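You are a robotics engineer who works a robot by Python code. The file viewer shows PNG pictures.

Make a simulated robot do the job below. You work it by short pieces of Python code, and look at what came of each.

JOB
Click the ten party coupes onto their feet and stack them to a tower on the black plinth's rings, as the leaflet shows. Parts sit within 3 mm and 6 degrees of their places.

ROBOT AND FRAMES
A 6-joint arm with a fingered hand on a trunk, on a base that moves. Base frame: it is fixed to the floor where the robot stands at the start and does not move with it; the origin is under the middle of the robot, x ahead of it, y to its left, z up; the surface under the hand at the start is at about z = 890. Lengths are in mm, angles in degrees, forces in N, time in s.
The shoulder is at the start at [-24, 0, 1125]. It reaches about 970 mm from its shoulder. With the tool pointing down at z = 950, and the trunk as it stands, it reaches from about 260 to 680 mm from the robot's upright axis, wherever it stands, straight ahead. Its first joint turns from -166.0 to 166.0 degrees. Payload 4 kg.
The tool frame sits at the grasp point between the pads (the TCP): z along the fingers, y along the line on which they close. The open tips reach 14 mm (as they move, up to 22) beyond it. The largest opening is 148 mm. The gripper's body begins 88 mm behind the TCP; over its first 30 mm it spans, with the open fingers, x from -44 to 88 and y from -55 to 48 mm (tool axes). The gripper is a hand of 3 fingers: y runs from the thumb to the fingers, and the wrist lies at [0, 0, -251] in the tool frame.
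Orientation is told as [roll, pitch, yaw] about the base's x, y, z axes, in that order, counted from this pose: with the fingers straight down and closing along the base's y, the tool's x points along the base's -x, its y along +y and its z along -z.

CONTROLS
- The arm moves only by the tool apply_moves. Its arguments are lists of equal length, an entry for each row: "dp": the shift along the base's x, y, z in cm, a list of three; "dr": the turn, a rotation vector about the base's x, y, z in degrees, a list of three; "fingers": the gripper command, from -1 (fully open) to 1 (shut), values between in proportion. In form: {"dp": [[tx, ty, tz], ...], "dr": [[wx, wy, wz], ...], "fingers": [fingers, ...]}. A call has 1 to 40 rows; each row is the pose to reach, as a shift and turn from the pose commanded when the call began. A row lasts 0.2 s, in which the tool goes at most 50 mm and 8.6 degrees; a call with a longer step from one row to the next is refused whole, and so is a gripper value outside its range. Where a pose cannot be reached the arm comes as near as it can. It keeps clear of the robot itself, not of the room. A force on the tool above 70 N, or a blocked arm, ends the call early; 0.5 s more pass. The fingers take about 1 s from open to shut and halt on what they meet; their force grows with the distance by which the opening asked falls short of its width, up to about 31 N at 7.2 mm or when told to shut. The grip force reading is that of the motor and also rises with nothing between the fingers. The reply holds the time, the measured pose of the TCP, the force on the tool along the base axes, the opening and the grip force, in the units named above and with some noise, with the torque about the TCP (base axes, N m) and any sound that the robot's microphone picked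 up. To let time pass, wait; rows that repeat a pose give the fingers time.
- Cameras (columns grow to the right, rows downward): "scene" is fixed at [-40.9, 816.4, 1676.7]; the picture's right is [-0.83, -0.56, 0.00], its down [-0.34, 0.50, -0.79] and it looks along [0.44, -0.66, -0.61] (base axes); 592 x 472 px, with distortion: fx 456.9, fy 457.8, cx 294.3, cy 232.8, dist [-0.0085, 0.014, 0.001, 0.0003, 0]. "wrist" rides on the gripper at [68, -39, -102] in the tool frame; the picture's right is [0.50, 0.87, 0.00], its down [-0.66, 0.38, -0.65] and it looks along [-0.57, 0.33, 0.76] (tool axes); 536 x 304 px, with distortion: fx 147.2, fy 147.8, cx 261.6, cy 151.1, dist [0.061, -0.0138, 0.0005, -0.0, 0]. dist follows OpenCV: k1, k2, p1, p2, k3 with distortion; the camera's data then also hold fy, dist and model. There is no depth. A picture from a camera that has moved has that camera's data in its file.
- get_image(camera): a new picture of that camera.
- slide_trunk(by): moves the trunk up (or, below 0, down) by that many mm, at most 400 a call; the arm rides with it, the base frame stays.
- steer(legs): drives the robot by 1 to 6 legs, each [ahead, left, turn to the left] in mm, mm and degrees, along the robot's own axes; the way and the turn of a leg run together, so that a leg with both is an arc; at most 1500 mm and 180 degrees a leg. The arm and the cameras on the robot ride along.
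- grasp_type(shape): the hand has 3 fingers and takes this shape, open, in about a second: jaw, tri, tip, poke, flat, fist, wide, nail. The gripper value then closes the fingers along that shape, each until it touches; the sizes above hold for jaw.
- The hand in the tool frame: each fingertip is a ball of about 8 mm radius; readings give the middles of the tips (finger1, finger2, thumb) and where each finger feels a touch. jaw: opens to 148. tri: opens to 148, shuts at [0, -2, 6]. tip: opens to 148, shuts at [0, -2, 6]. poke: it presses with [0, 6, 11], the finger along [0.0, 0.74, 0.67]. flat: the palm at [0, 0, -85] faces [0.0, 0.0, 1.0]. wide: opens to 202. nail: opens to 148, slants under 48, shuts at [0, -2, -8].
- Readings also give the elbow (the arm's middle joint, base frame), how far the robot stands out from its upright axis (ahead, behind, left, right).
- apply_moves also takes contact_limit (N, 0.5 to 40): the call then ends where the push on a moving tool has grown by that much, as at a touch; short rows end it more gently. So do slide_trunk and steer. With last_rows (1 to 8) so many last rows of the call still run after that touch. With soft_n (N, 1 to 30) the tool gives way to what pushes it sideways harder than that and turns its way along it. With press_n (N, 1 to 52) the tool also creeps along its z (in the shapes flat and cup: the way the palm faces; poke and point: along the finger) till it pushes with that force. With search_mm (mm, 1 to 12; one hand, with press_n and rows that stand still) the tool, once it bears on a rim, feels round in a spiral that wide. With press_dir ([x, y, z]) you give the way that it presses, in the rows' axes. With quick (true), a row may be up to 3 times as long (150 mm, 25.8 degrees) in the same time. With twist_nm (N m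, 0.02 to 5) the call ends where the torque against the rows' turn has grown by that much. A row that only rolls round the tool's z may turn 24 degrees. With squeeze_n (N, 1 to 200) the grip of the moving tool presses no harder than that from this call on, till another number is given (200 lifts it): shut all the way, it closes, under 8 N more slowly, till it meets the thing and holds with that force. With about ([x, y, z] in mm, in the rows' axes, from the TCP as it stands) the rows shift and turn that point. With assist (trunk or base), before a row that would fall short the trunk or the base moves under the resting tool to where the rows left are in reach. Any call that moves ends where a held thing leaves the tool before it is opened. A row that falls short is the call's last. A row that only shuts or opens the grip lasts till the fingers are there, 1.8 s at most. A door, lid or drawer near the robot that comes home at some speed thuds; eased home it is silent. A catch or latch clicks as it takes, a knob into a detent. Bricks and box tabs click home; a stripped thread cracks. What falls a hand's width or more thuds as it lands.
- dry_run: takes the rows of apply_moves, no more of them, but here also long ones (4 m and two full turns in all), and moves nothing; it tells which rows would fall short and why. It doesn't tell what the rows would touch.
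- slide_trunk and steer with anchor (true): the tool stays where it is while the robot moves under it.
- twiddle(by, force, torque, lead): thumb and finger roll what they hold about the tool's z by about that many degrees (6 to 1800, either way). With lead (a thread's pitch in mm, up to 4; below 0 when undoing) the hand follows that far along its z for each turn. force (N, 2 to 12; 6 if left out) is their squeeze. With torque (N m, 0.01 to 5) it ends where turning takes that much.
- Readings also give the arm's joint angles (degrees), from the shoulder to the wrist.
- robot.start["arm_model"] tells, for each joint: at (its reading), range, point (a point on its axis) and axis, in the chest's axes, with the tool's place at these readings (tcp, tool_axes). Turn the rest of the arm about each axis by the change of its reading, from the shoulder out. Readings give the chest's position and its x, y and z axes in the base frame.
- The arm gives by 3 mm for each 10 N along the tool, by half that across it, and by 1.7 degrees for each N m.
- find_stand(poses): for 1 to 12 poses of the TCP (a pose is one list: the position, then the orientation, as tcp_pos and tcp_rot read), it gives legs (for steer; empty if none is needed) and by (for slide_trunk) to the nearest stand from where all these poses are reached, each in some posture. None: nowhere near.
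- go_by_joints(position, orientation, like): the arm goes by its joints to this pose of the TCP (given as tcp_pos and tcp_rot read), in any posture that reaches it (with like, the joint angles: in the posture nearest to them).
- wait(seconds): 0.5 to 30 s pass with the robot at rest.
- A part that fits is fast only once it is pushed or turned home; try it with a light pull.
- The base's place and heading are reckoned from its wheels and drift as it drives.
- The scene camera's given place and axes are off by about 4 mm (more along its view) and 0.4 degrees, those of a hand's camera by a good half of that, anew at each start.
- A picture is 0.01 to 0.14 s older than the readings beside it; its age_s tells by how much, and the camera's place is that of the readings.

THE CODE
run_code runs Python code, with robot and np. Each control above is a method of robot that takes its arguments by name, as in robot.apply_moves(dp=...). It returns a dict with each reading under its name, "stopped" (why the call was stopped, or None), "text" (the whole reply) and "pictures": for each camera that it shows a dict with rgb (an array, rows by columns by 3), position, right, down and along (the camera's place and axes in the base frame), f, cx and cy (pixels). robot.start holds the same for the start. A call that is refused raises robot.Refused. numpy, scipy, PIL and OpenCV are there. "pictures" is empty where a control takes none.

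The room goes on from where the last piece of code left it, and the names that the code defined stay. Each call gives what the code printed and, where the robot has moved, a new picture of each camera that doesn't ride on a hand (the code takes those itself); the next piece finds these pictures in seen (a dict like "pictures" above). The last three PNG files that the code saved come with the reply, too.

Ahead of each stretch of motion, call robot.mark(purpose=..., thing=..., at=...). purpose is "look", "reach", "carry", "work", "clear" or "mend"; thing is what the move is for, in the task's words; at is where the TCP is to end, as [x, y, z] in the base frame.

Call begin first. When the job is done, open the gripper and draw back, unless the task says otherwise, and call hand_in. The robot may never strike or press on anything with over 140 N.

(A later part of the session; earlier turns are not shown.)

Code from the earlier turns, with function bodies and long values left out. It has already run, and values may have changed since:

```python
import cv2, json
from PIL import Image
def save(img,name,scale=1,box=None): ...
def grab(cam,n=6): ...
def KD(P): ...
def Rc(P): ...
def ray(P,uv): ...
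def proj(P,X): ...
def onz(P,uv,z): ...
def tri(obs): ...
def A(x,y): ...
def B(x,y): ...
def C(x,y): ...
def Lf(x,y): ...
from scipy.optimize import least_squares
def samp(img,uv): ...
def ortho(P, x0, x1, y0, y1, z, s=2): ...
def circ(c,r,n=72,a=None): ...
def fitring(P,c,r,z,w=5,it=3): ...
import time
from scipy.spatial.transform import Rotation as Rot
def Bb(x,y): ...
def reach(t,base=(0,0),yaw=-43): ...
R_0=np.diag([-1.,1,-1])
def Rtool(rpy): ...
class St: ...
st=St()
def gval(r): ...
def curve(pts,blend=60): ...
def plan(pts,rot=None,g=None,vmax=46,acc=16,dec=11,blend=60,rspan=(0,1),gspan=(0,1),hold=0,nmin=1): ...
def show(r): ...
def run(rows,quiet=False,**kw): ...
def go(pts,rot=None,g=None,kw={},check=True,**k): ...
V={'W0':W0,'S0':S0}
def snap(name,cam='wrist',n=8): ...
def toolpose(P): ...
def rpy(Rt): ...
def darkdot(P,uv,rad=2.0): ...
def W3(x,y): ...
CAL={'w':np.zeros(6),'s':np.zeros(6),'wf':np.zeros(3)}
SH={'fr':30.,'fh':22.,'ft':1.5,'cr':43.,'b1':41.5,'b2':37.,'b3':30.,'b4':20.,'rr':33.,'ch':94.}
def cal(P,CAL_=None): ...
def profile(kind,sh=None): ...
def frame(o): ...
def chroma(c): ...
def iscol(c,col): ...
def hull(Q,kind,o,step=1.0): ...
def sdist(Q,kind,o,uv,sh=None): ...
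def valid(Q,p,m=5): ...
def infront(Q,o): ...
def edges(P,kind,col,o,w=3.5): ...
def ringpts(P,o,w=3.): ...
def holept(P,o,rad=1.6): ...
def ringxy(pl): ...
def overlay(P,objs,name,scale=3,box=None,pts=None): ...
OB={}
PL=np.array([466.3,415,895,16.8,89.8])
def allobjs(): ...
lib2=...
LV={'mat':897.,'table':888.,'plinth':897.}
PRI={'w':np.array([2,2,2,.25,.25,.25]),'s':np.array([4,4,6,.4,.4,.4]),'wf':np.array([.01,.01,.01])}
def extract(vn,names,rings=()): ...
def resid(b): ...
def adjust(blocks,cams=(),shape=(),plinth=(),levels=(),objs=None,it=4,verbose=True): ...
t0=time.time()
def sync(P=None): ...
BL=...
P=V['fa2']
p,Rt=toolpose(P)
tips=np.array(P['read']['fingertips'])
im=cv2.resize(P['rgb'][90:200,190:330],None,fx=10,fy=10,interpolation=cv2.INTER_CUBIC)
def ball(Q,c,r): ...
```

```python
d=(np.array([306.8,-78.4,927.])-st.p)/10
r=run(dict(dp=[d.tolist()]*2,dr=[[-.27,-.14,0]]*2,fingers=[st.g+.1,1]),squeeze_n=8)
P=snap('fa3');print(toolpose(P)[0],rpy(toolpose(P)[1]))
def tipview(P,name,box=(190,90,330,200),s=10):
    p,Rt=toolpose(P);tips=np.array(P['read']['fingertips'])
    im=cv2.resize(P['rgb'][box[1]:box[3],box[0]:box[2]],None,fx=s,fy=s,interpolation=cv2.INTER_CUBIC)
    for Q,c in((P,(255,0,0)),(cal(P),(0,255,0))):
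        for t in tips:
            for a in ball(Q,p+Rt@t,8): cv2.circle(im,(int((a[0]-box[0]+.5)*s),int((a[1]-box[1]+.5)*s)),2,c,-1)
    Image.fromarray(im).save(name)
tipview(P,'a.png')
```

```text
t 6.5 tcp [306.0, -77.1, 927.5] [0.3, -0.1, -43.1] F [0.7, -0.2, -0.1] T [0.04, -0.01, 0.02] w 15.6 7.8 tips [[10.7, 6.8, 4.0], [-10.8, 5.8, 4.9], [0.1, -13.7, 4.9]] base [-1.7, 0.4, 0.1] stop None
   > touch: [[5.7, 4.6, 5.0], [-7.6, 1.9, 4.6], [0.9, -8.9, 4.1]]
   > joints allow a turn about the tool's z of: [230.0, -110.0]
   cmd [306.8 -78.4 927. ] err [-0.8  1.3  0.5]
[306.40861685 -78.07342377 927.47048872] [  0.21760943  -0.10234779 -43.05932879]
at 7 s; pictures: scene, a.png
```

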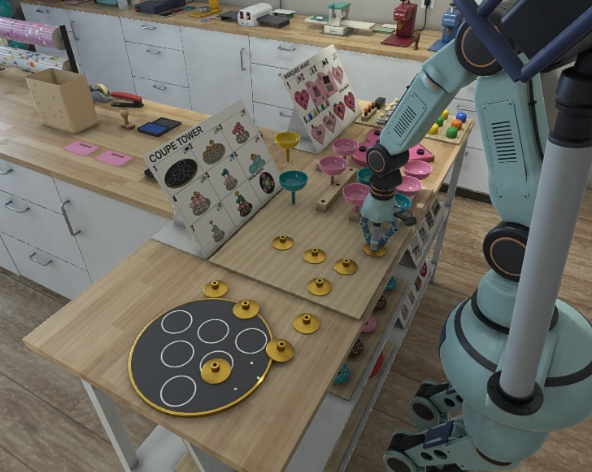

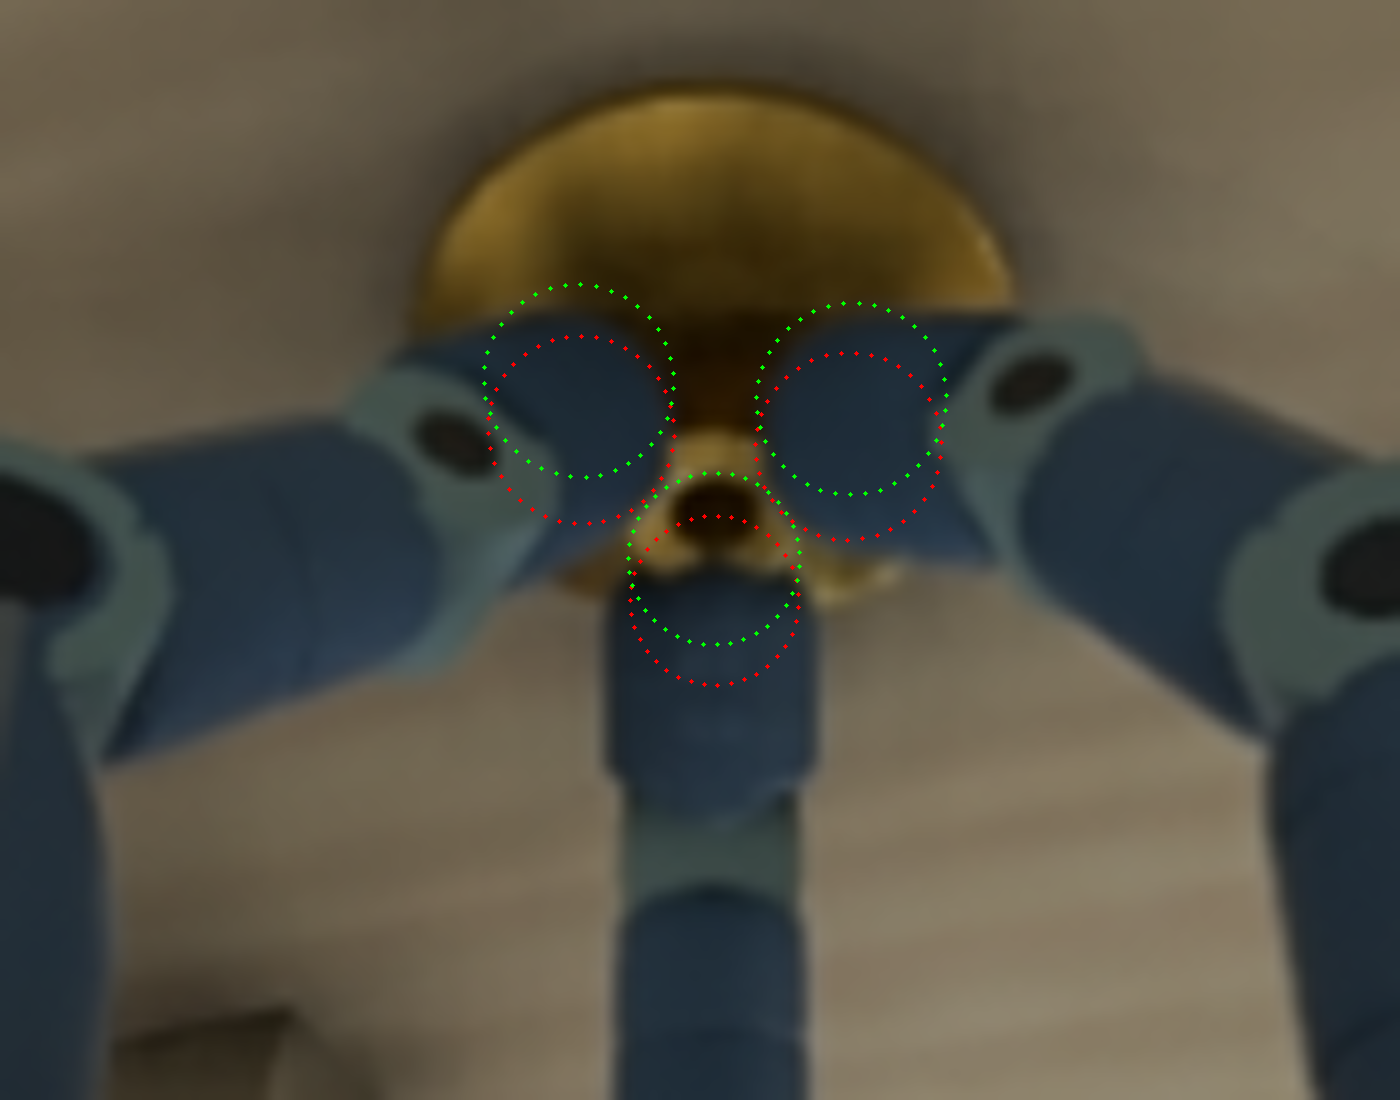

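```python
P=V['fa3'];p,Rt=toolpose(P)
c=p+Rt@np.array([0,-.4,24]);OB['fa_h']=dict(kind='foot',col='gold',o=np.r_[OB['fa']['o'][:3],0,0],lv='mat',zs=.3,ts=.5,prior=(c,np.array([.3,.3,50])),nohole=True)
OB['fi']['prior']=(np.array([330,318,899.]),np.array([20,20,2.5]))
def BL0(): return extract('S0',[k for k in OB0],range(6))+extract('W0',[k for k in OB0 if k not in('fi','fj','p_f','yel')],[0,1])+extract('fa1','fa fb fe fg fh t_r p_r2 p_m p_m3 p_l'.split())+extract('fa2','fa fb fe fh p_m'.split())+extract('fa3',['fa_h'])
OB0=[k for k in OB if k!='fa_h']
for it in range(2):
    BL=BL0()
    adjust(BL,('w','s'),('fr','fh','cr','b1','b2','b3','b4','rr','ch'),range(5),('mat','table','plinth'),it=3,verbose=(it==1))
robot.mark(purpose='carry',thing='gold foot',at=[436,509,928])
st.p=p.copy()
go([[308,-78,1010],[375,250,1010],[366,515,995]],blend=[70,150])
snap('m1')
r=robot.steer(legs=[[70,-10,0]]);show(r);st.last=r
P=snap('m2');p,e=sync(P);print(p,e)
overlay(P,allobjs(),'a.png',3)
```

```text
w [-0.62  0.32  0.88 -0.45  0.23 -0.31] [0.36 1.06 1.21 0.03 0.06 0.08]
s [ 7.66 -6.02 14.42 -0.12 -0.19  0.37] [1.93 1.57 1.66 0.05 0.09 0.07]
{'fr': 29.64, 'fh': 21.25, 'cr': 42.67, 'b1': 41.16, 'b2': 37.77, 'b3': 31.7, 'b4': 23.08, 'rr': 32.41, 'ch': 91.68}
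PL [463.67 408.19 903.03  16.44  88.39] [0.96 0.56 1.58 0.11 0.14]
{'mat': 902.96, 'table': 895.0, 'plinth': 903.06}
fa [307.37 -78.47 902.83  -0.01   0.01] [0.25 0.26 1.57 0.05 0.05] 
fa_h [307.66 -78.89 903.56   0.27   0.83] [0.24 0.25 1.59 0.47 0.47] 
fb [338.91  20.52 902.98   0.02  -0.01] [0.35 0.26 1.57 0.05 0.05] 
fc [426.06  28.55 902.94  -0.    -0.  ] [0.43 0.36 1.57 0.05 0.05] 
fd [525.64  29.92 902.96  -0.     0.  ] [0.47 0.43 1.57 0.05 0.05] 
fe [356.66 118.02 903.02   0.04  -0.01] [0.48 0.31 1.57 0.05 0.05] 
ff [323.93 224.79 894.97  -0.    -0.  ] [0.68 0.45 1.57 0.05 0.05] 
fg [457.8  270.58 903.28   2.08  -1.23] [0.76 0.45 1.58 0.3  0.35] 
fh [564.26 255.4  895.04   0.    -0.  ] [0.75 0.55 1.57 0.05 0.05] 
fi [328.77 319.35 898.88   6.   -10.  ] [1.51 1.73 2.31 0.85 1.09] 
fj [404.39 432.89 903.05   0.01   0.01] [1.02 0.6  1.59 0.05 0.05] 
p_f [ 593.42 -424.54  986.69   -0.16    0.05] [0.87 0.92 1.61 0.28 0.29] 
p_l [ 557.5  -281.9   994.75    0.03   -0.02] [0.43 0.37 1.61 0.26 0.24] 
p_m [ 417.18 -178.39  994.6    -0.31   -0.16] [0.28 0.23 1.61 0.21 0.21] 
p_m3 [ 438.5  -387.1   994.61   -0.58    0.22] [0.57 0.28 1.61 0.23 0.24] 
p_r2 [ 322.56 -291.75  994.55   -0.14   -0.08] [0.32 0.29 1.61 0.27 0.22] 
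p_r3 [ 333.01 -396.32  994.63    0.28    0.22] [0.47 0.3  1.61 0.28 0.28] 
t_l [ 608.91 -142.65  994.69   -0.11    0.09] [0.47 0.55 1.61 0.28 0.28] 
t_m [ 428.05 -282.81  994.68   -0.07   -0.02] [0.38 0.28 1.61 0.27 0.28] 
t_r [ 312.93 -187.97  994.68   -0.39   -0.39] [0.23 0.28 1.61 0.2  0.22] 
yel [ 780.44 -362.01  986.68    0.23    0.13] [0.99 1.13 1.61 0.29 0.29] 
t 10.5 tcp [363.8, 514.2, 994.0] [0.2, -0.1, -43.1] F [-0.4, -1.0, 0.2] T [0.01, 0.0, 0.01] w 15.3 8.0 tips [[11.5, 5.6, 4.7], [-10.8, 5.8, 4.9], [0.1, -13.7, 4.9]] base [-1.7, 0.4, 0.1] stop None
   > touch: [[6.0, 3.9, 5.0], [-6.5, 3.3, 4.6], [1.1, -8.4, 5.4]]
   > joints allow a turn about the tool's z of: [160.0, -180.0]
   cmd [366. 515. 995.] err [-2.2 -0.8 -1. ]
t 11.9 tcp [434.9, 502.7, 995.3] [0.2, -0.2, -43.1] F [1.0, 0.3, -0.1] T [0.0, 0.02, 0.02] w 15.3 7.8 tips [[11.5, 5.6, 4.7], [-10.8, 5.8, 4.9], [0.1, -13.7, 4.9]] base [67.2, -8.0, -0.2] stop None
   > touch: [[5.8, 3.5, 4.7], [-6.4, 2.5, 5.3], [1.5, -8.1, 5.4]]
[435.77770838 502.18468044 994.4475294 ] [  0.20689063  -0.17321312 -43.09073512]
at 12 s; pictures: scene, a.png
```

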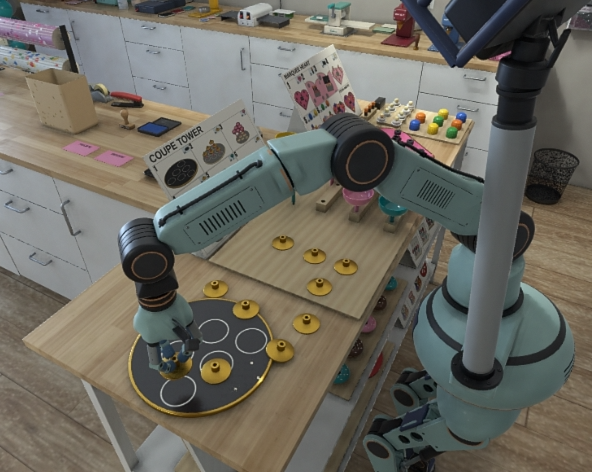

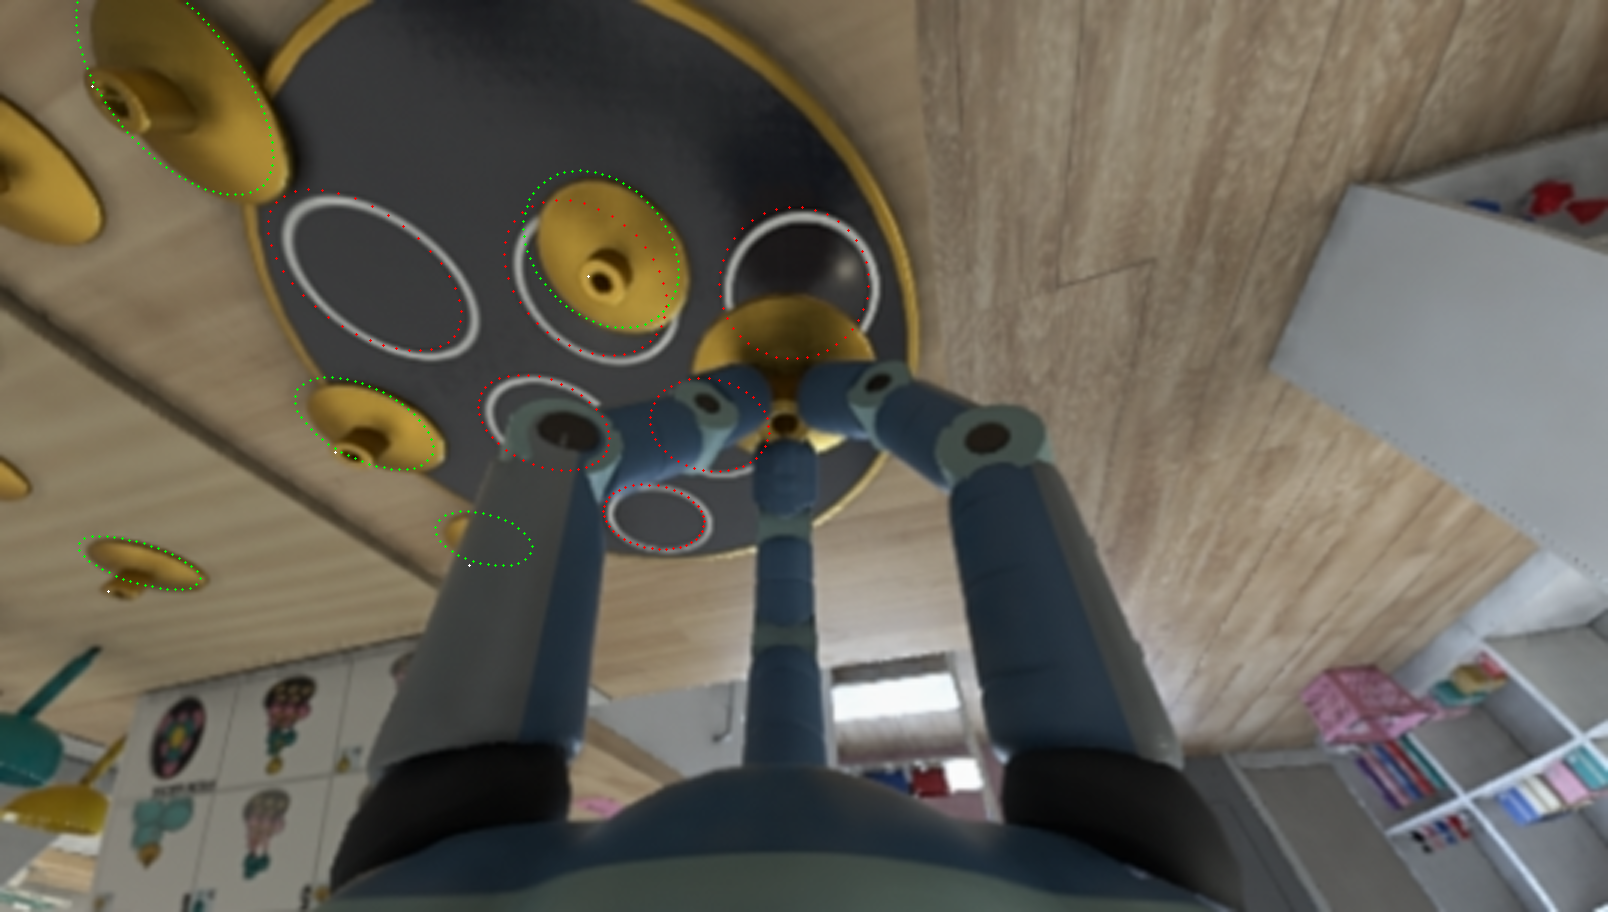

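```python
EP=1
for k in V: V[k]['ep']=0;V[k]['name']=k
V['m2']['ep']=1
CAL['e0']=np.zeros(3);PRI['e0']=np.array([4,4,.4])
def snap(name,cam='wrist',n=8):
    P=grab(cam,n);P['read']=st.last;P['ep']=EP;P['name']=name;V[name]=P;return P
def cal(P):
    c=CAL; isw=P['f']<200
    d=c['w'] if isw else c['s']; R=Rc(P); pos=P['position']
    if isw and ('v_'+P.get('name','')) in c: d=d+c['v_'+P['name']]
    pos=pos+d[:3]@R
    R2=Rot.from_rotvec(d[3:],degrees=True).as_matrix().T@R
    if isw and ('e%d'%P.get('ep',EP)) in c:
        e=c['e%d'%P.get('ep',EP)];Z=Rot.from_euler('z',e[2],degrees=True).as_matrix();pos=Z@pos+[e[0],e[1],0];R2=R2@Z.T
    Q=dict(P);Q['position']=pos;Q['right'],Q['down'],Q['along']=R2
    if isw: Q['f']=P['f']*(1+c['wf'][0]/100);Q['fy']=P['fy']*(1+c['wf'][0]/100);Q['cx']=P['cx']+c['wf'][1];Q['cy']=P['cy']+c['wf'][2]
    return Q
lib2=lib2.replace("if tag[0]=='cam': return (V[b[0]]['f']<200)==(tag[1][0]=='w')",
"""if tag[0]=='cam':
            P=V[b[0]];isw=P['f']<200
            if tag[1][0]=='e': return isw and P['ep']==int(tag[1][1:])
            if tag[1][0]=='v': return b[0]==tag[1][2:]
            return isw==(tag[1][0]=='w')""").replace("def extract(vn,names,rings=()):","def extract(vn,names,rings=(),win=3.5):").replace("ob['col'],ob['o'])","ob['col'],ob['o'],win)").replace("ringxy(PL)[i])\n        if len","ringxy(PL)[i],win-.5)\n        if len")
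lib2=lib2[lib2.index('def extract'):];exec(lib2)
overlay(V['m1'],allobjs(),'a.png',3)
# in-hand constraint is tied to the tool, so it follows the epoch term
OB['fa_h'].pop('prior');V['fa3h']=dict(V['fa3'],ep=-1,name='fa3h');OB['fa_h'].update(prior=(c,np.array([.3,.3,50])))
def BL1(win=3.5):
    return extract('S0',OB0,range(6))+extract('W0',[k for k in OB0 if k not in('fi','fj','p_f','yel')],[0,1])+extract('fa1','fa fb fe fg fh t_r p_r2 p_m p_m3 p_l'.split())+extract('fa2','fa fb fe fh p_m'.split())+extract('fa3h',['fa_h'])+extract('m1',['fj','fg','fh','fd','fc','fi'],range(6),win)+extract('m2',['fj','fg','fd','fi'],[0,1,2,4,5],win)
for it,win in enumerate((7,5,3.5,3.5)):
    BL=BL1(win)
    adjust(BL,('w','s','e0'),('fr','fh','cr','rr','ch'),range(5),('mat','table','plinth'),it=3,verbose=2*(it==3))
print([(b[0],b[1],len(b[3]),round(float(np.median(np.abs(resid(b)))),2)) for b in BL if b[2]=='ring'])
overlay(V['m1'],allobjs(),'b.png',3);overlay(V['m2'],allobjs(),'c.png',3)
```

```text
w [ 0.15  0.76  0.17 -0.48  0.07 -0.17] [0.19 0.92 1.06 0.02 0.02 0.01]
s [ 0.51 -7.35  8.98 -0.15  0.04  0.42] [0.96 1.4  0.99 0.04 0.05 0.04]
e0 [0.96 0.04 0.01] [0.23 0.25 0.03]
{'fr': 29.73, 'fh': 21.03, 'cr': 42.74, 'rr': 32.59, 'ch': 92.34}
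PL [467.98 410.47 901.87  16.21  88.75] [0.21 0.21 1.39 0.04 0.08]
{'mat': 903.09, 'table': 894.87, 'plinth': 902.11}
fa [308.73 -78.05 903.01  -0.02   0.02] [0.32 0.22 1.39 0.05 0.05] [('S0', 's', 59, 0.13), ('W0', 's', 62, 0.23), ('W0', 'h', 2, 0.26), ('fa1', 's', 139, 0.08), ('fa1', 'h', 2, 0.17), ('fa2', 's', 150, 0.12), ('fa2', 'h', 2, 0.1)]
fa_h [307.96 -78.59 903.77   0.2    0.96] [0.2  0.18 1.41 0.47 0.47] [('fa3h', 's', 82, 0.13)]
fb [340.71  21.35 903.12   0.03  -0.  ] [0.29 0.22 1.38 0.05 0.05] [('S0', 's', 62, 0.14), ('W0', 's', 55, 0.3), ('fa1', 's', 141, 0.17), ('fa1', 'h', 2, 0.21), ('fa2', 's', 100, 0.12)]
fc [428.1   29.45 903.02  -0.01   0.  ] [0.32 0.31 1.39 0.05 0.05] [('S0', 's', 60, 0.09), ('W0', 's', 47, 0.3), ('m1', 's', 86, 0.11)]
fd [528.12  30.09 903.11  -0.01   0.  ] [0.27 0.31 1.39 0.05 0.05] [('S0', 's', 56, 0.15), ('W0', 's', 40, 0.23), ('m1', 's', 60, 0.08), ('m2', 's', 80, 0.1)]
fe [358.88 119.17 903.13   0.02  -0.  ] [0.26 0.24 1.38 0.05 0.05] [('S0', 's', 61, 0.14), ('W0', 's', 49, 0.28), ('fa1', 's', 151, 0.22), ('fa2', 's', 138, 0.12)]
ff [326.38 226.58 894.78  -0.    -0.  ] [0.31 0.33 1.39 0.05 0.05] [('S0', 's', 74, 0.17), ('W0', 's', 31, 0.19)]
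fg [461.59 272.13 902.79   1.73  -0.47] [0.24 0.25 1.39 0.2  0.26] [('S0', 's', 68, 0.19), ('W0', 's', 28, 0.5), ('fa1', 's', 47, 0.64), ('m1', 's', 45, 0.18), ('m2', 's', 112, 0.24)]
fh [567.87 256.84 894.95  -0.     0.  ] [0.33 0.32 1.39 0.05 0.05] [('S0', 's', 64, 0.25), ('W0', 's', 29, 0.23), ('fa1', 's', 54, 0.25), ('fa2', 's', 34, 0.22)]
fi [331.55 322.03 899.22   6.11  -8.96] [0.2  0.39 1.41 0.21 0.23] [('S0', 's', 79, 0.12), ('m1', 's', 126, 0.16), ('m1', 'h', 2, 0.88), ('m2', 's', 131, 0.1)]
fj [408.08 435.85 902.12   0.01   0.01] [0.2  0.22 1.4  0.05 0.05] [('S0', 's', 87, 0.06), ('m1', 's', 41, 0.03), ('m2', 's', 158, 0.07), ('m2', 'h', 2, 0.2)]
p_f [ 594.88 -426.3   987.21   -0.19    0.05] [0.75 0.86 1.41 0.28 0.29] [('S0', 's', 47, 0.19)]
p_l [ 558.74 -282.59  995.52    0.03    0.01] [0.48 0.29 1.39 0.26 0.24] [('S0', 's', 60, 0.19), ('W0', 's', 87, 0.29), ('fa1', 's', 63, 0.34)]
p_m [ 418.34 -178.41  995.35   -0.35   -0.09] [0.4  0.23 1.39 0.2  0.19] [('S0', 's', 80, 0.22), ('W0', 's', 88, 0.17), ('fa1', 's', 91, 0.08), ('fa2', 's', 35, 0.22)]
p_m3 [ 438.89 -387.43  995.42   -0.7     0.21] [0.56 0.27 1.39 0.22 0.23] [('S0', 's', 17, 0.38), ('W0', 's', 35, 0.21), ('fa1', 's', 50, 0.41)]
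p_r2 [ 322.96 -291.58  995.35   -0.23   -0.09] [0.43 0.27 1.39 0.26 0.22] [('S0', 's', 50, 0.16), ('W0', 's', 145, 0.17), ('fa1', 's', 96, 0.37)]
p_r3 [ 333.16 -396.2   995.44    0.22    0.3 ] [0.5  0.29 1.39 0.28 0.28] [('S0', 's', 30, 0.29), ('W0', 's', 183, 0.27)]
t_l [ 611.1  -142.85  995.47   -0.13    0.13] [0.5  0.41 1.39 0.28 0.28] [('S0', 's', 79, 0.28), ('W0', 's', 69, 0.69)]
t_m [ 428.91 -283.01  995.47   -0.15   -0.02] [0.47 0.29 1.39 0.27 0.28] [('S0', 's', 70, 0.23), ('W0', 's', 99, 0.26)]
t_r [ 313.76 -187.73  995.45   -0.34   -0.38] [0.37 0.27 1.39 0.19 0.22] [('S0', 's', 85, 0.28), ('W0', 's', 122, 0.2), ('fa1', 's', 154, 0.11)]
yel [ 782.49 -363.53  987.2     0.21    0.12] [0.84 0.95 1.41 0.29 0.29] [('S0', 's', 62, 0.26)]
[('S0', 0, 100, 0.07), ('S0', 1, 100, 0.06), ('S0', 2, 100, 0.09), ('S0', 3, 100, 0.04), ('S0', 4, 60, 0.05), ('S0', 5, 100, 0.03), ('W0', 0, 42, 0.07), ('W0', 1, 44, 0.11), ('m1', 0, 83, 0.06), ('m1', 1, 40, 0.08), ('m1', 2, 67, 0.11), ('m1', 3, 64, 0.06), ('m1', 4, 12, 0.07), ('m1', 5, 21, 0.05), ('m2', 0, 87, 0.13), ('m2', 1, 49, 0.03), ('m2', 2, 100, 0.04), ('m2', 4, 61, 0.06), ('m2', 5, 60, 0.03)]
at 12 s; pictures: a.png, b.png, c.png
```

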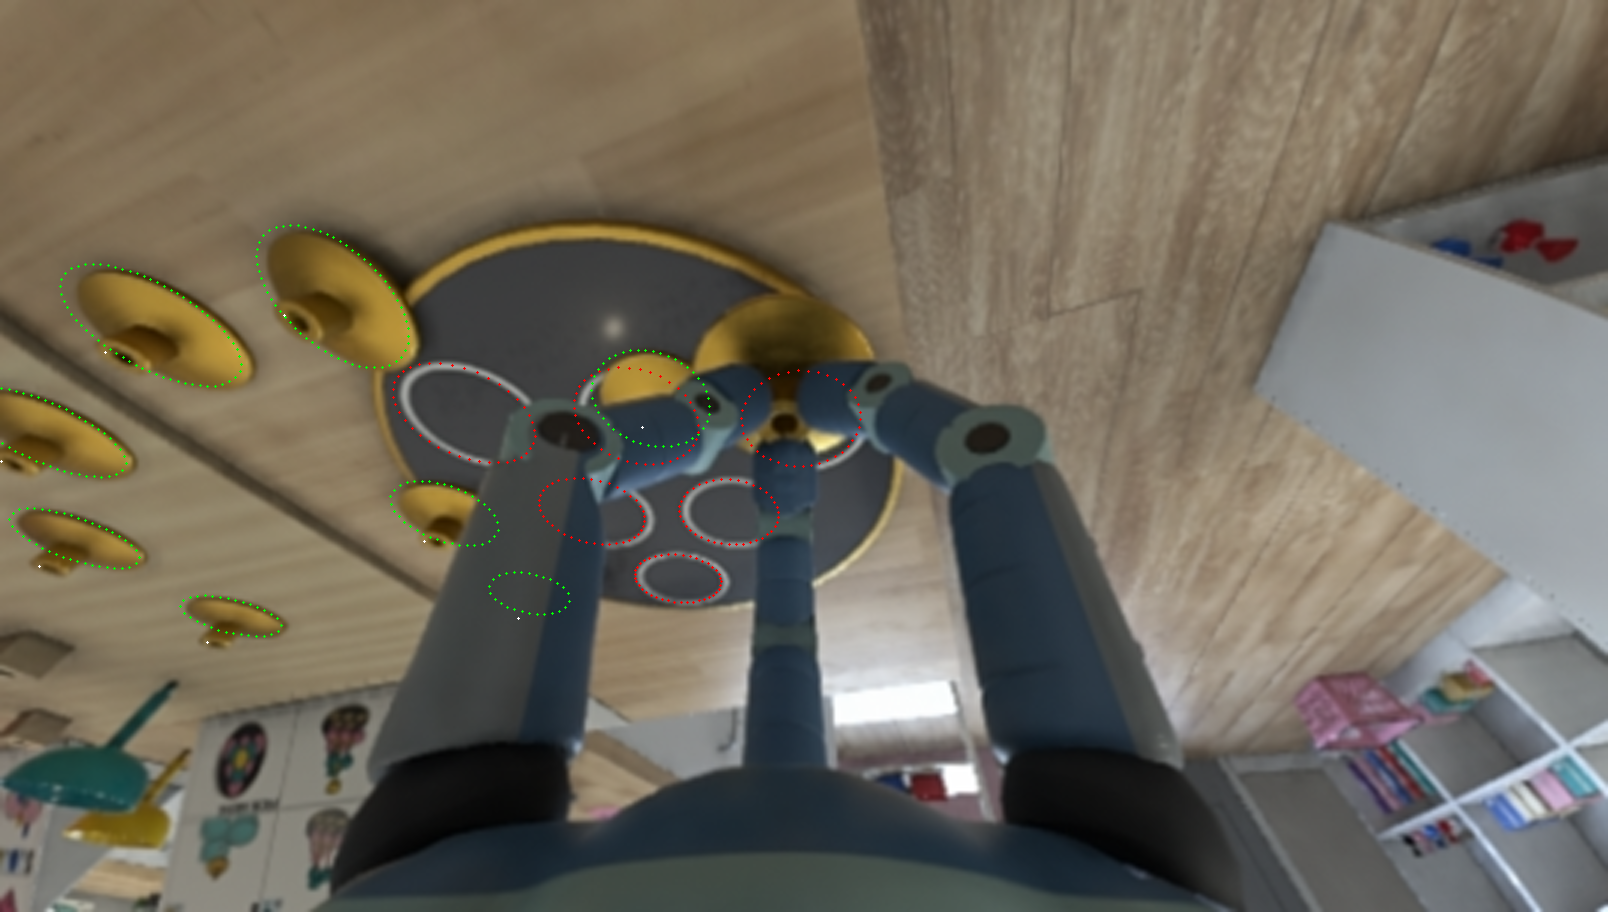

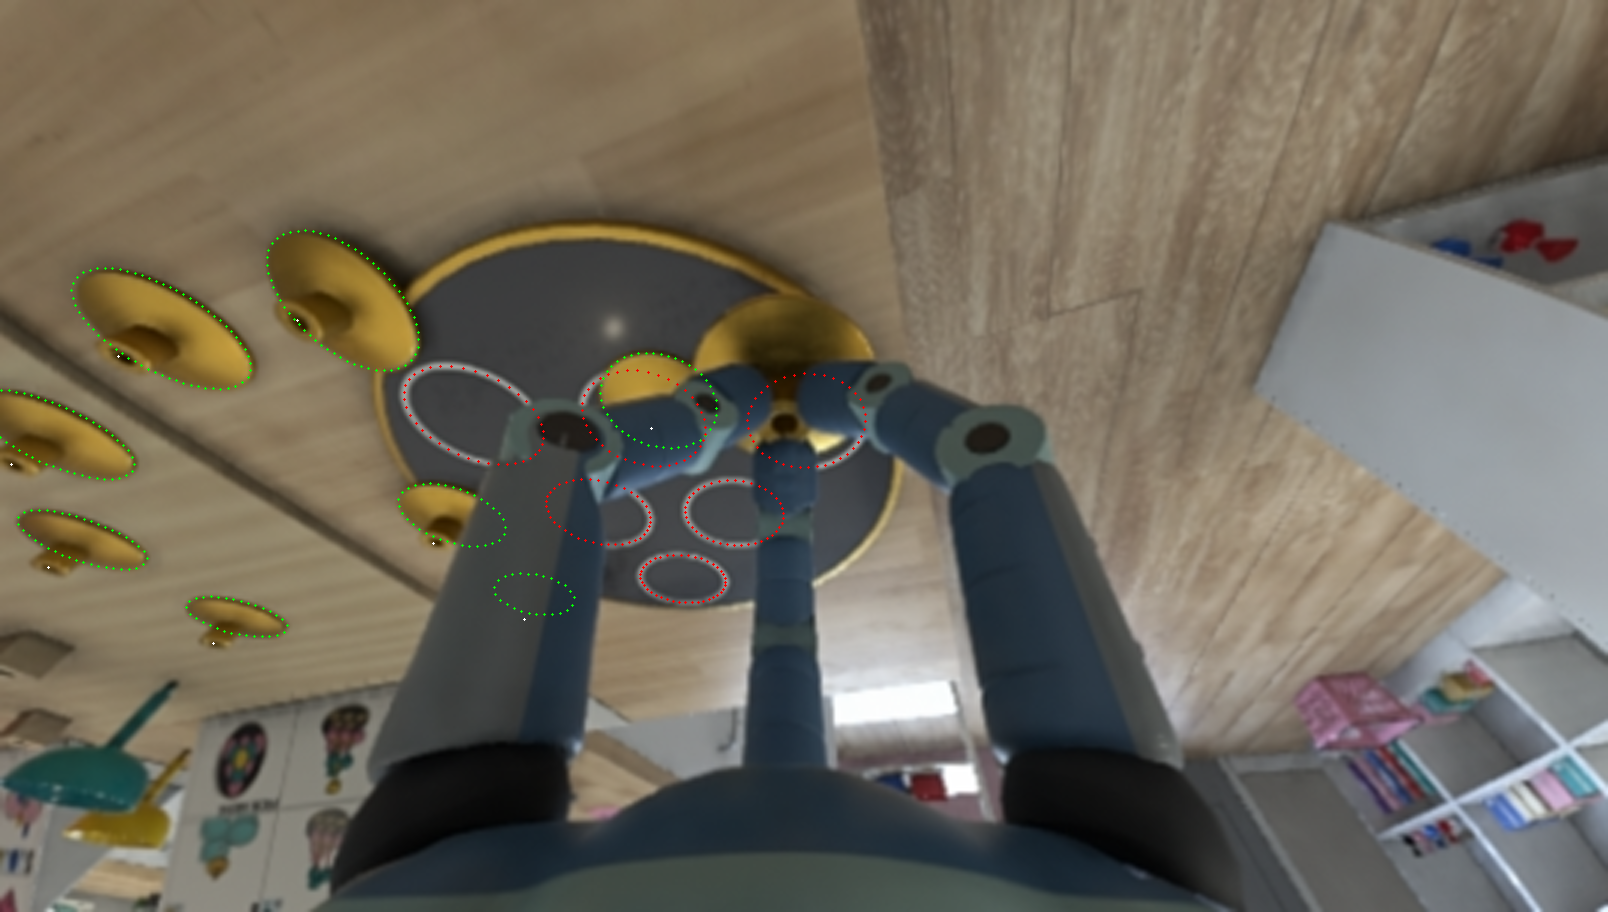

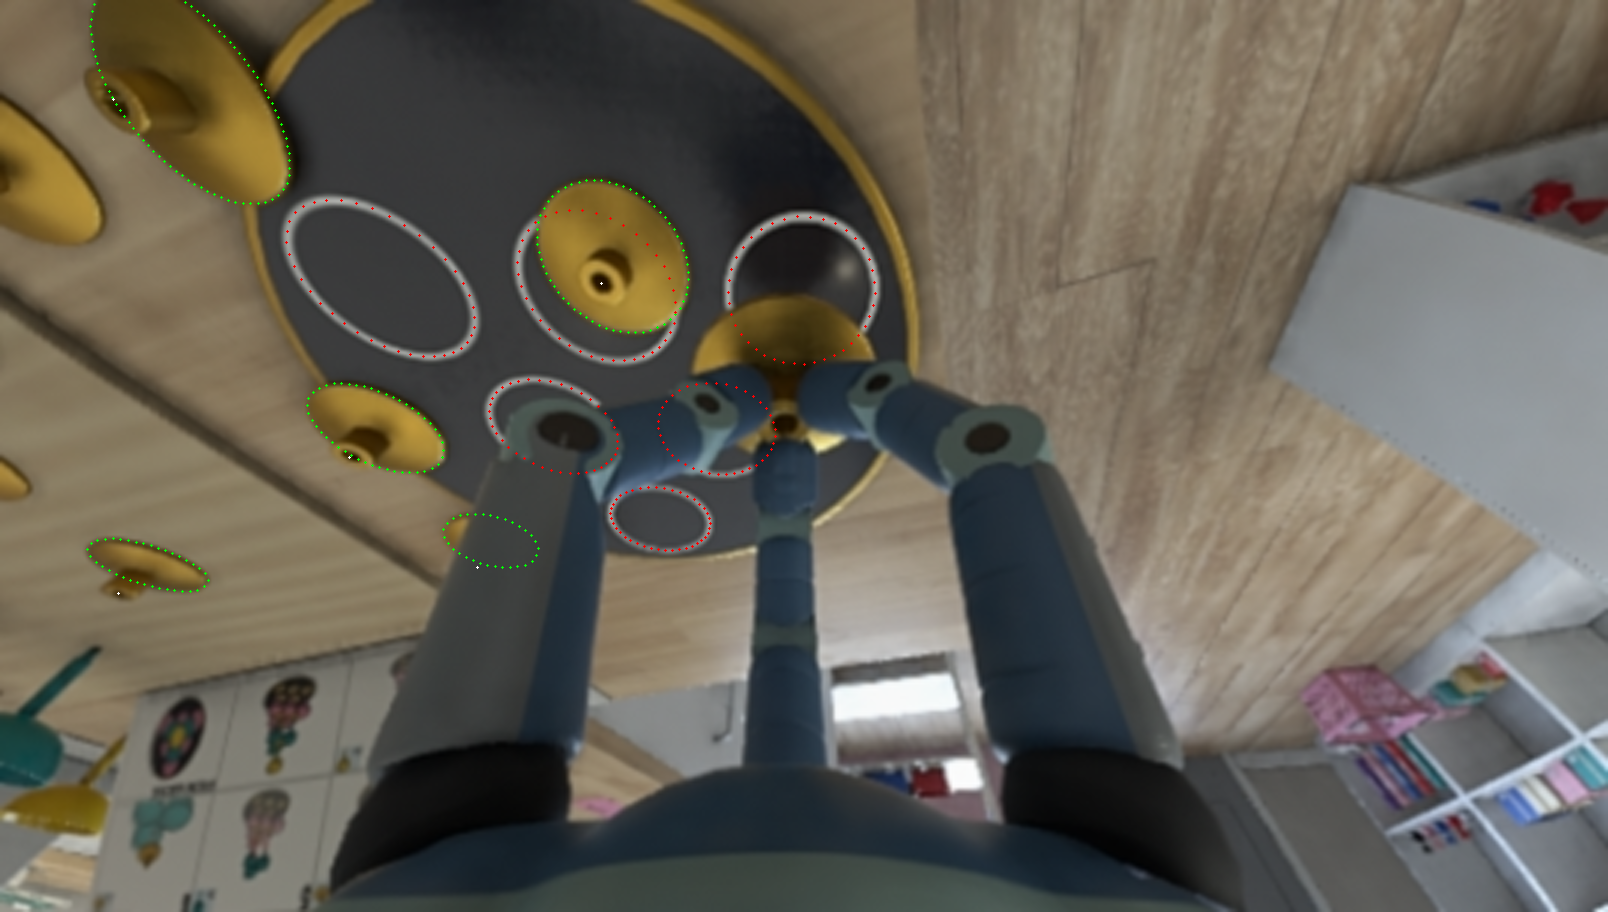

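```python
def fit1(views,name,kind,col,o,prior=None,ts=.05,t0=0,wins=(5,3.5),nohole=False,verbose=True,**kw):
    OB[name]=dict(kind=kind,col=col,o=np.array(list(o)+[0,0] if len(o)==3 else o,float),ts=ts,t0=np.array(t0),nohole=nohole,**kw)
    if prior is not None: OB[name]['prior']=(np.array(o[:3],float),np.array(prior,float))
    for w in wins:
        bl=sum([extract(v,[name],(),w) for v in views],[])
        if not bl: print(name,'not seen');return None
        adjust(bl,objs=[name],it=3,verbose=2*(verbose and w==wins[-1]))
    return OB[name]['o'].copy()
def ringcheck(vn,rings):
    out={}
    for i in rings:
        o=ringxy(PL)[i];uv,w=ringpts(V[vn],o)
        if len(uv)<25: continue
        pts=onz(cal(V[vn]),uv,o[2])[:,:2]
        f=least_squares(lambda c:(np.hypot(*(pts-c).T)-SH['rr'])*w,o[:2],loss='cauchy',f_scale=.3);out[i]=((f.x-o[:2]).round(2),len(uv))
    return out
def inhand_foot(vn,z=24.4,verbose=True):
    p,Rt=toolpose(V[vn]);e=rpy(Rt)
    o=fit1([vn],'held','foot','gold',p+Rt@[0,-.3,z],prior=(2,2,.7),ts=1.5,nohole=True,verbose=verbose)
    return o[:3]-p,o[3:]
def syncp(P=None):
    P=P or robot.get_image(camera='wrist')['pictures']['wrist']
    st.p=toolpose(P)[0].copy();return st.p
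st.R=Rot.from_euler('xyz',[0,0,-43.2],degrees=True)
RG=ringxy(PL);print(RG.round(1))
print(inhand_foot('m2'))
robot.mark(purpose='carry',thing='gold foot',at=[*RG[5][:2].round(0),927])
go([RG[5]+[0,0,24.4+10]],vmax=25,dec=7)
P=snap('h5');syncp(P);print(st.p,rpy(toolpose(P)[1]),inhand_foot('h5'),ringcheck('h5',range(6)))
overlay(P,allobjs(),'a.png',5,(120,30,340,200))
```

```text
[[567.5 386.  901.9]
 [482.3 361.3 901.9]
 [397.1 336.5 901.9]
 [503.4 447.5 901.9]
 [418.2 422.7 901.9]
 [439.4 508.9 901.9]]
held [437.69 501.77 970.61  -0.99   1.  ] [0.22 0.15 0.61 1.09 1.11] [('m2', 's', 81, 0.15)]
(array([  1.91262808,  -0.41308087, -23.83677607]), array([-0.99271329,  1.00125631]))
t 13.3 tcp [437.9, 511.1, 936.4] [0.3, -0.2, -43.1] F [0.6, 0.6, 0.0] T [-0.02, 0.01, -0.01] w 15.1 8.0 tips [[11.5, 5.6, 4.7], [-10.8, 5.8, 4.9], [0.1, -13.7, 4.9]] base [67.5, -8.0, -0.2] stop None
   > touch: [[6.3, 4.8, 4.9], [-6.6, 1.3, 4.5], [1.2, -8.0, 4.3]]
   > joints allow a turn about the tool's z of: [160.0, -180.0]
   cmd [439.4 508.9 936.3] err [-1.5  2.2  0.1]
held [439.65 508.44 912.25  -0.39   1.3 ] [0.22 0.14 0.61 1.1  1.11] [('h5', 's', 81, 0.16)]
[437.92875617 508.77670478 935.96992408] [  0.23703945  -0.17460998 -43.05006   ] (array([  1.71925022,  -0.33610781, -23.72322155]), array([-0.3944746 ,  1.30120183])) {0: (array([-2.28,  0.46]), 63), 1: (array([-1.22,  1.48]), 44), 2: (array([-0.16,  1.95]), 100), 3: (array([-2.02,  0.32]), 72), 4: (array([-0.72,  1.16]), 36), 5: (array([-0.9 , -0.07]), 49)}
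at 13 s; pictures: scene, a.png
```

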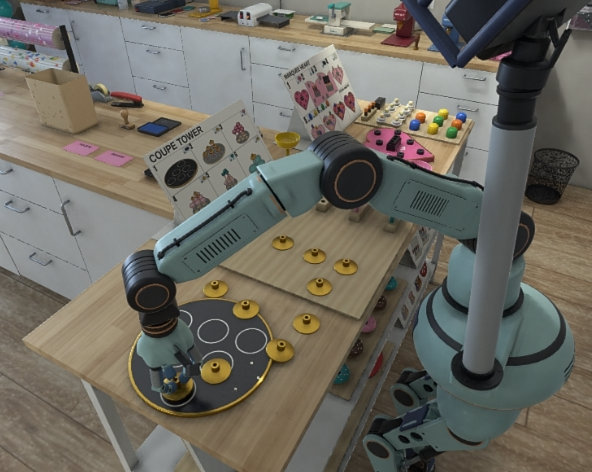

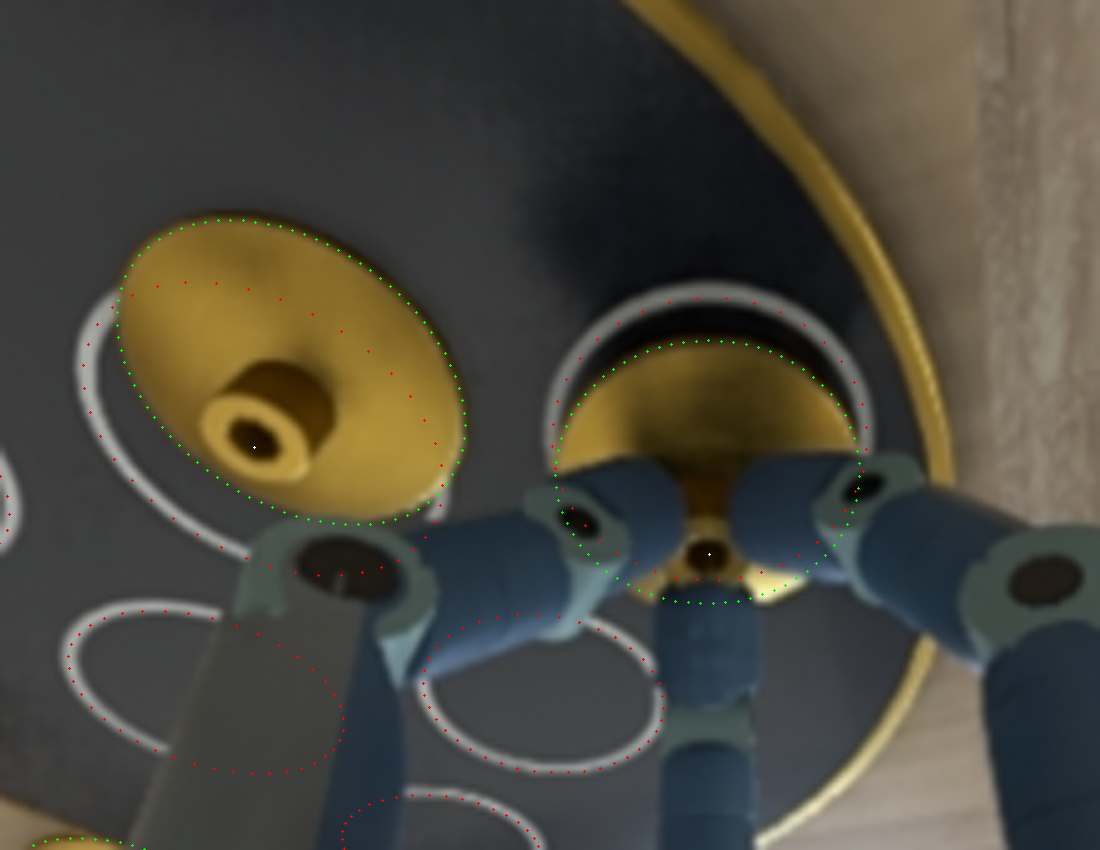

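```python
def addv(vn,sp=.6,sr=.1):
    CAL['v_'+vn]=np.zeros(6);PRI['v_'+vn]=np.array([sp]*3+[sr]*3)
VN=['W0','fa1','fa2','m1','m2','h5']
for v in VN: addv(v)
def BL2(): return BL1()+extract('h5',['fj','fg'],range(6))+extract('m1',['ff','fe'])
for it in range(2):
    BL=BL2()
    adjust(BL,['w','s','e0']+['v_'+v for v in VN],('fr','fh','cr','rr','ch'),range(5),('mat','table','plinth'),it=3,verbose=(it==1))
for v in VN:
    P=V[v];print(v,'dev world',(CAL['v_'+v][:3]@Rc(P)).round(2),(CAL['v_'+v][3:]@Rc(P)).round(2),'read-cam',(np.array(P.get('read',robot.start)['tcp_pos'])-toolpose(P)[0]).round(1))
print(inhand_foot('h5'),ringcheck('h5',range(6)))
```

```text
w [ 0.27 -0.69 -0.88 -0.32  0.01 -0.17] [0.34 0.97 1.11 0.05 0.06 0.07]
s [ 1.88 -5.04  8.16 -0.12  0.06  0.42] [1.34 1.49 1.39 0.05 0.09 0.07]
e0 [0.62 0.6  0.01] [1.   0.86 0.08]
v_W0 [ 1.42  0.79  0.04 -0.03 -0.01  0.02] [0.45 0.44 0.42 0.06 0.05 0.05]
v_fa1 [-0.57  0.36  0.35  0.05 -0.02 -0.02] [0.35 0.34 0.31 0.05 0.05 0.05]
v_fa2 [-0.22 -0.14  0.24 -0.07 -0.14 -0.11] [0.35 0.35 0.33 0.06 0.06 0.05]
v_m1 [-0.65  0.02 -0.03 -0.04  0.08  0.01] [0.53 0.47 0.44 0.05 0.06 0.05]
v_m2 [-0.22 -0.3   0.06 -0.03  0.07  0.03] [0.43 0.39 0.37 0.06 0.06 0.06]
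v_h5 [ 0.37  0.71 -0.67 -0.02  0.02  0.03] [0.43 0.39 0.37 0.06 0.06 0.06]
{'fr': 29.79, 'fh': 20.79, 'cr': 42.77, 'rr': 32.64, 'ch': 92.78}
PL [465.84 410.77 900.77  16.21  88.91] [0.57 0.55 1.44 0.1  0.12]
{'mat': 902.06, 'table': 893.05, 'plinth': 900.99}
fa [306.58 -77.73 902.06  -0.02   0.02] [1.14 0.76 1.44 0.05 0.05] 
fa_h [306.52 -78.37 902.29  -0.01   0.42] [0.29 0.29 1.46 0.48 0.48] 
fb [338.58  21.74 902.09   0.02   0.  ] [0.98 0.7  1.44 0.05 0.05] 
fc [425.83  29.62 902.04  -0.01   0.01] [0.97 0.71 1.44 0.05 0.05] 
fd [525.8   30.51 902.05  -0.01   0.01] [0.97 0.75 1.44 0.05 0.05] 
fe [356.69 119.48 902.05   0.02  -0.01] [0.85 0.64 1.44 0.05 0.05] 
ff [324.72 226.87 893.09  -0.01  -0.01] [0.74 0.64 1.44 0.05 0.05] 
fg [459.36 272.17 901.66   1.51  -0.29] [0.67 0.6  1.44 0.18 0.21] 
fh [566.15 256.66 893.02   0.01  -0.01] [0.73 0.69 1.45 0.05 0.05] 
fi [329.1  322.56 898.67   6.21  -8.77] [0.64 0.65 1.45 0.21 0.23] 
fj [405.88 436.04 901.     0.01   0.02] [0.56 0.54 1.44 0.05 0.05] 
p_f [ 593.25 -427.44  985.84   -0.2     0.05] [1.76 1.3  1.46 0.28 0.29] 
p_l [ 556.29 -282.05  994.89    0.14    0.17] [1.47 0.91 1.46 0.25 0.24] 
p_m [ 415.92 -177.94  994.76   -0.31    0.15] [1.29 0.79 1.46 0.21 0.21] 
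p_m3 [ 436.48 -387.12  994.8    -0.49    0.35] [1.65 0.92 1.46 0.24 0.24] 
p_r2 [ 320.64 -291.18  994.81   -0.37   -0.04] [1.47 0.86 1.46 0.26 0.22] 
p_r3 [ 330.71 -396.12  994.84    0.22    0.27] [1.64 0.94 1.46 0.28 0.28] 
t_l [ 608.68 -142.41  994.88   -0.13    0.14] [1.28 0.92 1.46 0.28 0.28] 
t_m [ 426.58 -282.62  994.88   -0.13   -0.02] [1.46 0.87 1.46 0.27 0.28] 
t_r [ 311.47 -187.25  994.91   -0.56   -0.27] [1.31 0.81 1.46 0.2  0.23] 
yel [ 781.07 -364.6   985.83    0.2     0.12] [1.72 1.44 1.46 0.29 0.29] 
W0 dev world [-0.17  1.54  0.48] [ 0.02 -0.02 -0.02] read-cam [1.3 0.6 0.9]
fa1 dev world [ 0.36 -0.67 -0.03] [-0.01  0.05  0.  ] read-cam [-0.8 -0.7 -0.7]
fa2 dev world [ 0.   -0.22 -0.27] [-0.19 -0.03 -0.01] read-cam [0.5 0.5 1.2]
m1 dev world [-0.15 -0.63  0.03] [ 0.06 -0.05  0.04] read-cam [-1.3  0.8 -0.4]
m2 dev world [-0.23 -0.17 -0.24] [ 0.06 -0.05  0.03] read-cam [-0.9  0.5  0.9]
h5 dev world [0.17 0.33 0.97] [ 0.03 -0.03 -0.01] read-cam [-0.   2.3  0.4]
held [438.06 509.19 912.27  -0.48   1.45] [0.22 0.15 0.61 1.11 1.11] [('h5', 's', 81, 0.17)]
(array([  0.12921363,   0.40944247, -23.6958676 ]), array([-0.47967727,  1.45150939])) {0: (array([-0.17, -0.23]), 65), 1: (array([-0.02, -0.06]), 45), 2: (array([0.12, 0.03]), 100), 3: (array([-0.09, -0.1 ]), 70), 4: (array([ 0.07, -0.01]), 36), 5: (array([-0.05,  0.17]), 50)}
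at 13 s; pictures: none, as the robot has not moved
```

```python
RG=ringxy(PL)
def target(i,bias=.5):
    o=ringxy(PL)[i].copy();d=o[:2]-PL[:2];o[:2]+=bias*d/np.linalg.norm(d);return o
def setdown(delta,gopen,fr=(.45,.78,.94,1,1)):
    d=np.array(delta)/10
    dp=[[d[0]*min(1,f*1.5),d[1]*min(1,f*1.5),d[2]*f] for f in fr]
    n=len(dp);dp+= [dp[-1]]
    return run(dict(dp=dp,dr=[[0,0,0]]*(n+1),fingers=[st.g]*n+[gopen]))
GO=gval(30)
dl=target(5)-OB['held']['o'][:3];print(dl)
setdown(dl+[0,0,.2],GO)
robot.mark(purpose='reach',thing='gold foot',at=[406,436,925])
f=OB['fj']['o'][:3]
go([st.p+[0,0,34],f+[0,0,58],f+[0,0,24.5]],blend=20,vmax=28,acc=12,dec=8)
P=snap('fj1');addv('fj1')
OB['F5']=dict(kind='foot',col='gold',o=np.r_[target(5),0,0],lv='plinth')
def locate(vn,names=(),rings=range(6),free=(),verbose=1,wins=(4.5,3.5)):
    if 'v_'+vn not in CAL: addv(vn)
    for w in wins:
        bl=extract(vn,list(names)+list(free),rings,w)
        adjust(bl,['v_'+vn],objs=[k for k in free if any(b[1]==k for b in bl)],it=3,verbose=verbose*(w==wins[-1]))
    P=V[vn];p,Rt=toolpose(P);return p+CAL['v_'+vn][:3]@Rc(P)
print(locate('fj1',['fg'],range(6),['fj','F5'],2),toolpose(P)[0],'F5 err',OB['F5']['o'][:3]-ringxy(PL)[5])
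overlay(P,allobjs(),'a.png',3)
```

```text
[ -1.01087226   0.64118773 -11.50301025]
t 15.5 tcp [437.0, 510.4, 925.7] [0.3, -0.2, -43.1] F [-0.2, 0.0, 0.1] T [0.01, 0.01, -0.01] w 44.2 0.1 tips [[26.0, 15.3, 5.1], [-25.8, 14.9, 4.2], [-0.1, -30.3, 6.1]] base [67.5, -8.0, -0.2] stop None
   > mean force: [0.06, -0.26, -0.22]
   > joints allow a turn about the tool's z of: [160.0, -180.0]
   cmd [436.9 509.4 924.7] err [0.1 1.  1. ]
t 17.3 tcp [407.3, 438.4, 926.0] [0.3, -0.2, -43.1] F [-0.7, -0.7, -0.2] T [0.02, 0.0, 0.0] w 43.9 0.1 tips [[26.0, 15.3, 5.1], [-25.8, 14.9, 4.2], [-0.1, -30.3, 6.1]] base [67.5, -8.0, -0.2] stop None
   > joints allow a turn about the tool's z of: [160.0, -180.0]
   cmd [405.9 436.  925.5] err [1.4 2.4 0.5]
v_fj1 [ 0.19 -0.42  1.6   0.05 -0.04  0.03] [0.18 0.14 0.08 0.04 0.04 0.03]
fj [406.09 436.58 901.02  -0.    -0.  ] [0.1  0.11 0.1  0.05 0.05] [('fj1', 's', 95, 0.16), ('fj1', 'h', 2, 0.03)]
F5 [438.26 510.04 901.     0.     0.  ] [0.13 0.13 0.1  0.05 0.05] [('fj1', 's', 53, 0.13)]
[407.77625821 436.32415376 925.26993058] [407.01467534 436.30080512 926.74828166] F5 err [1.0741983  0.69507506 0.23180174]
at 17 s; pictures: scene, a.png
```

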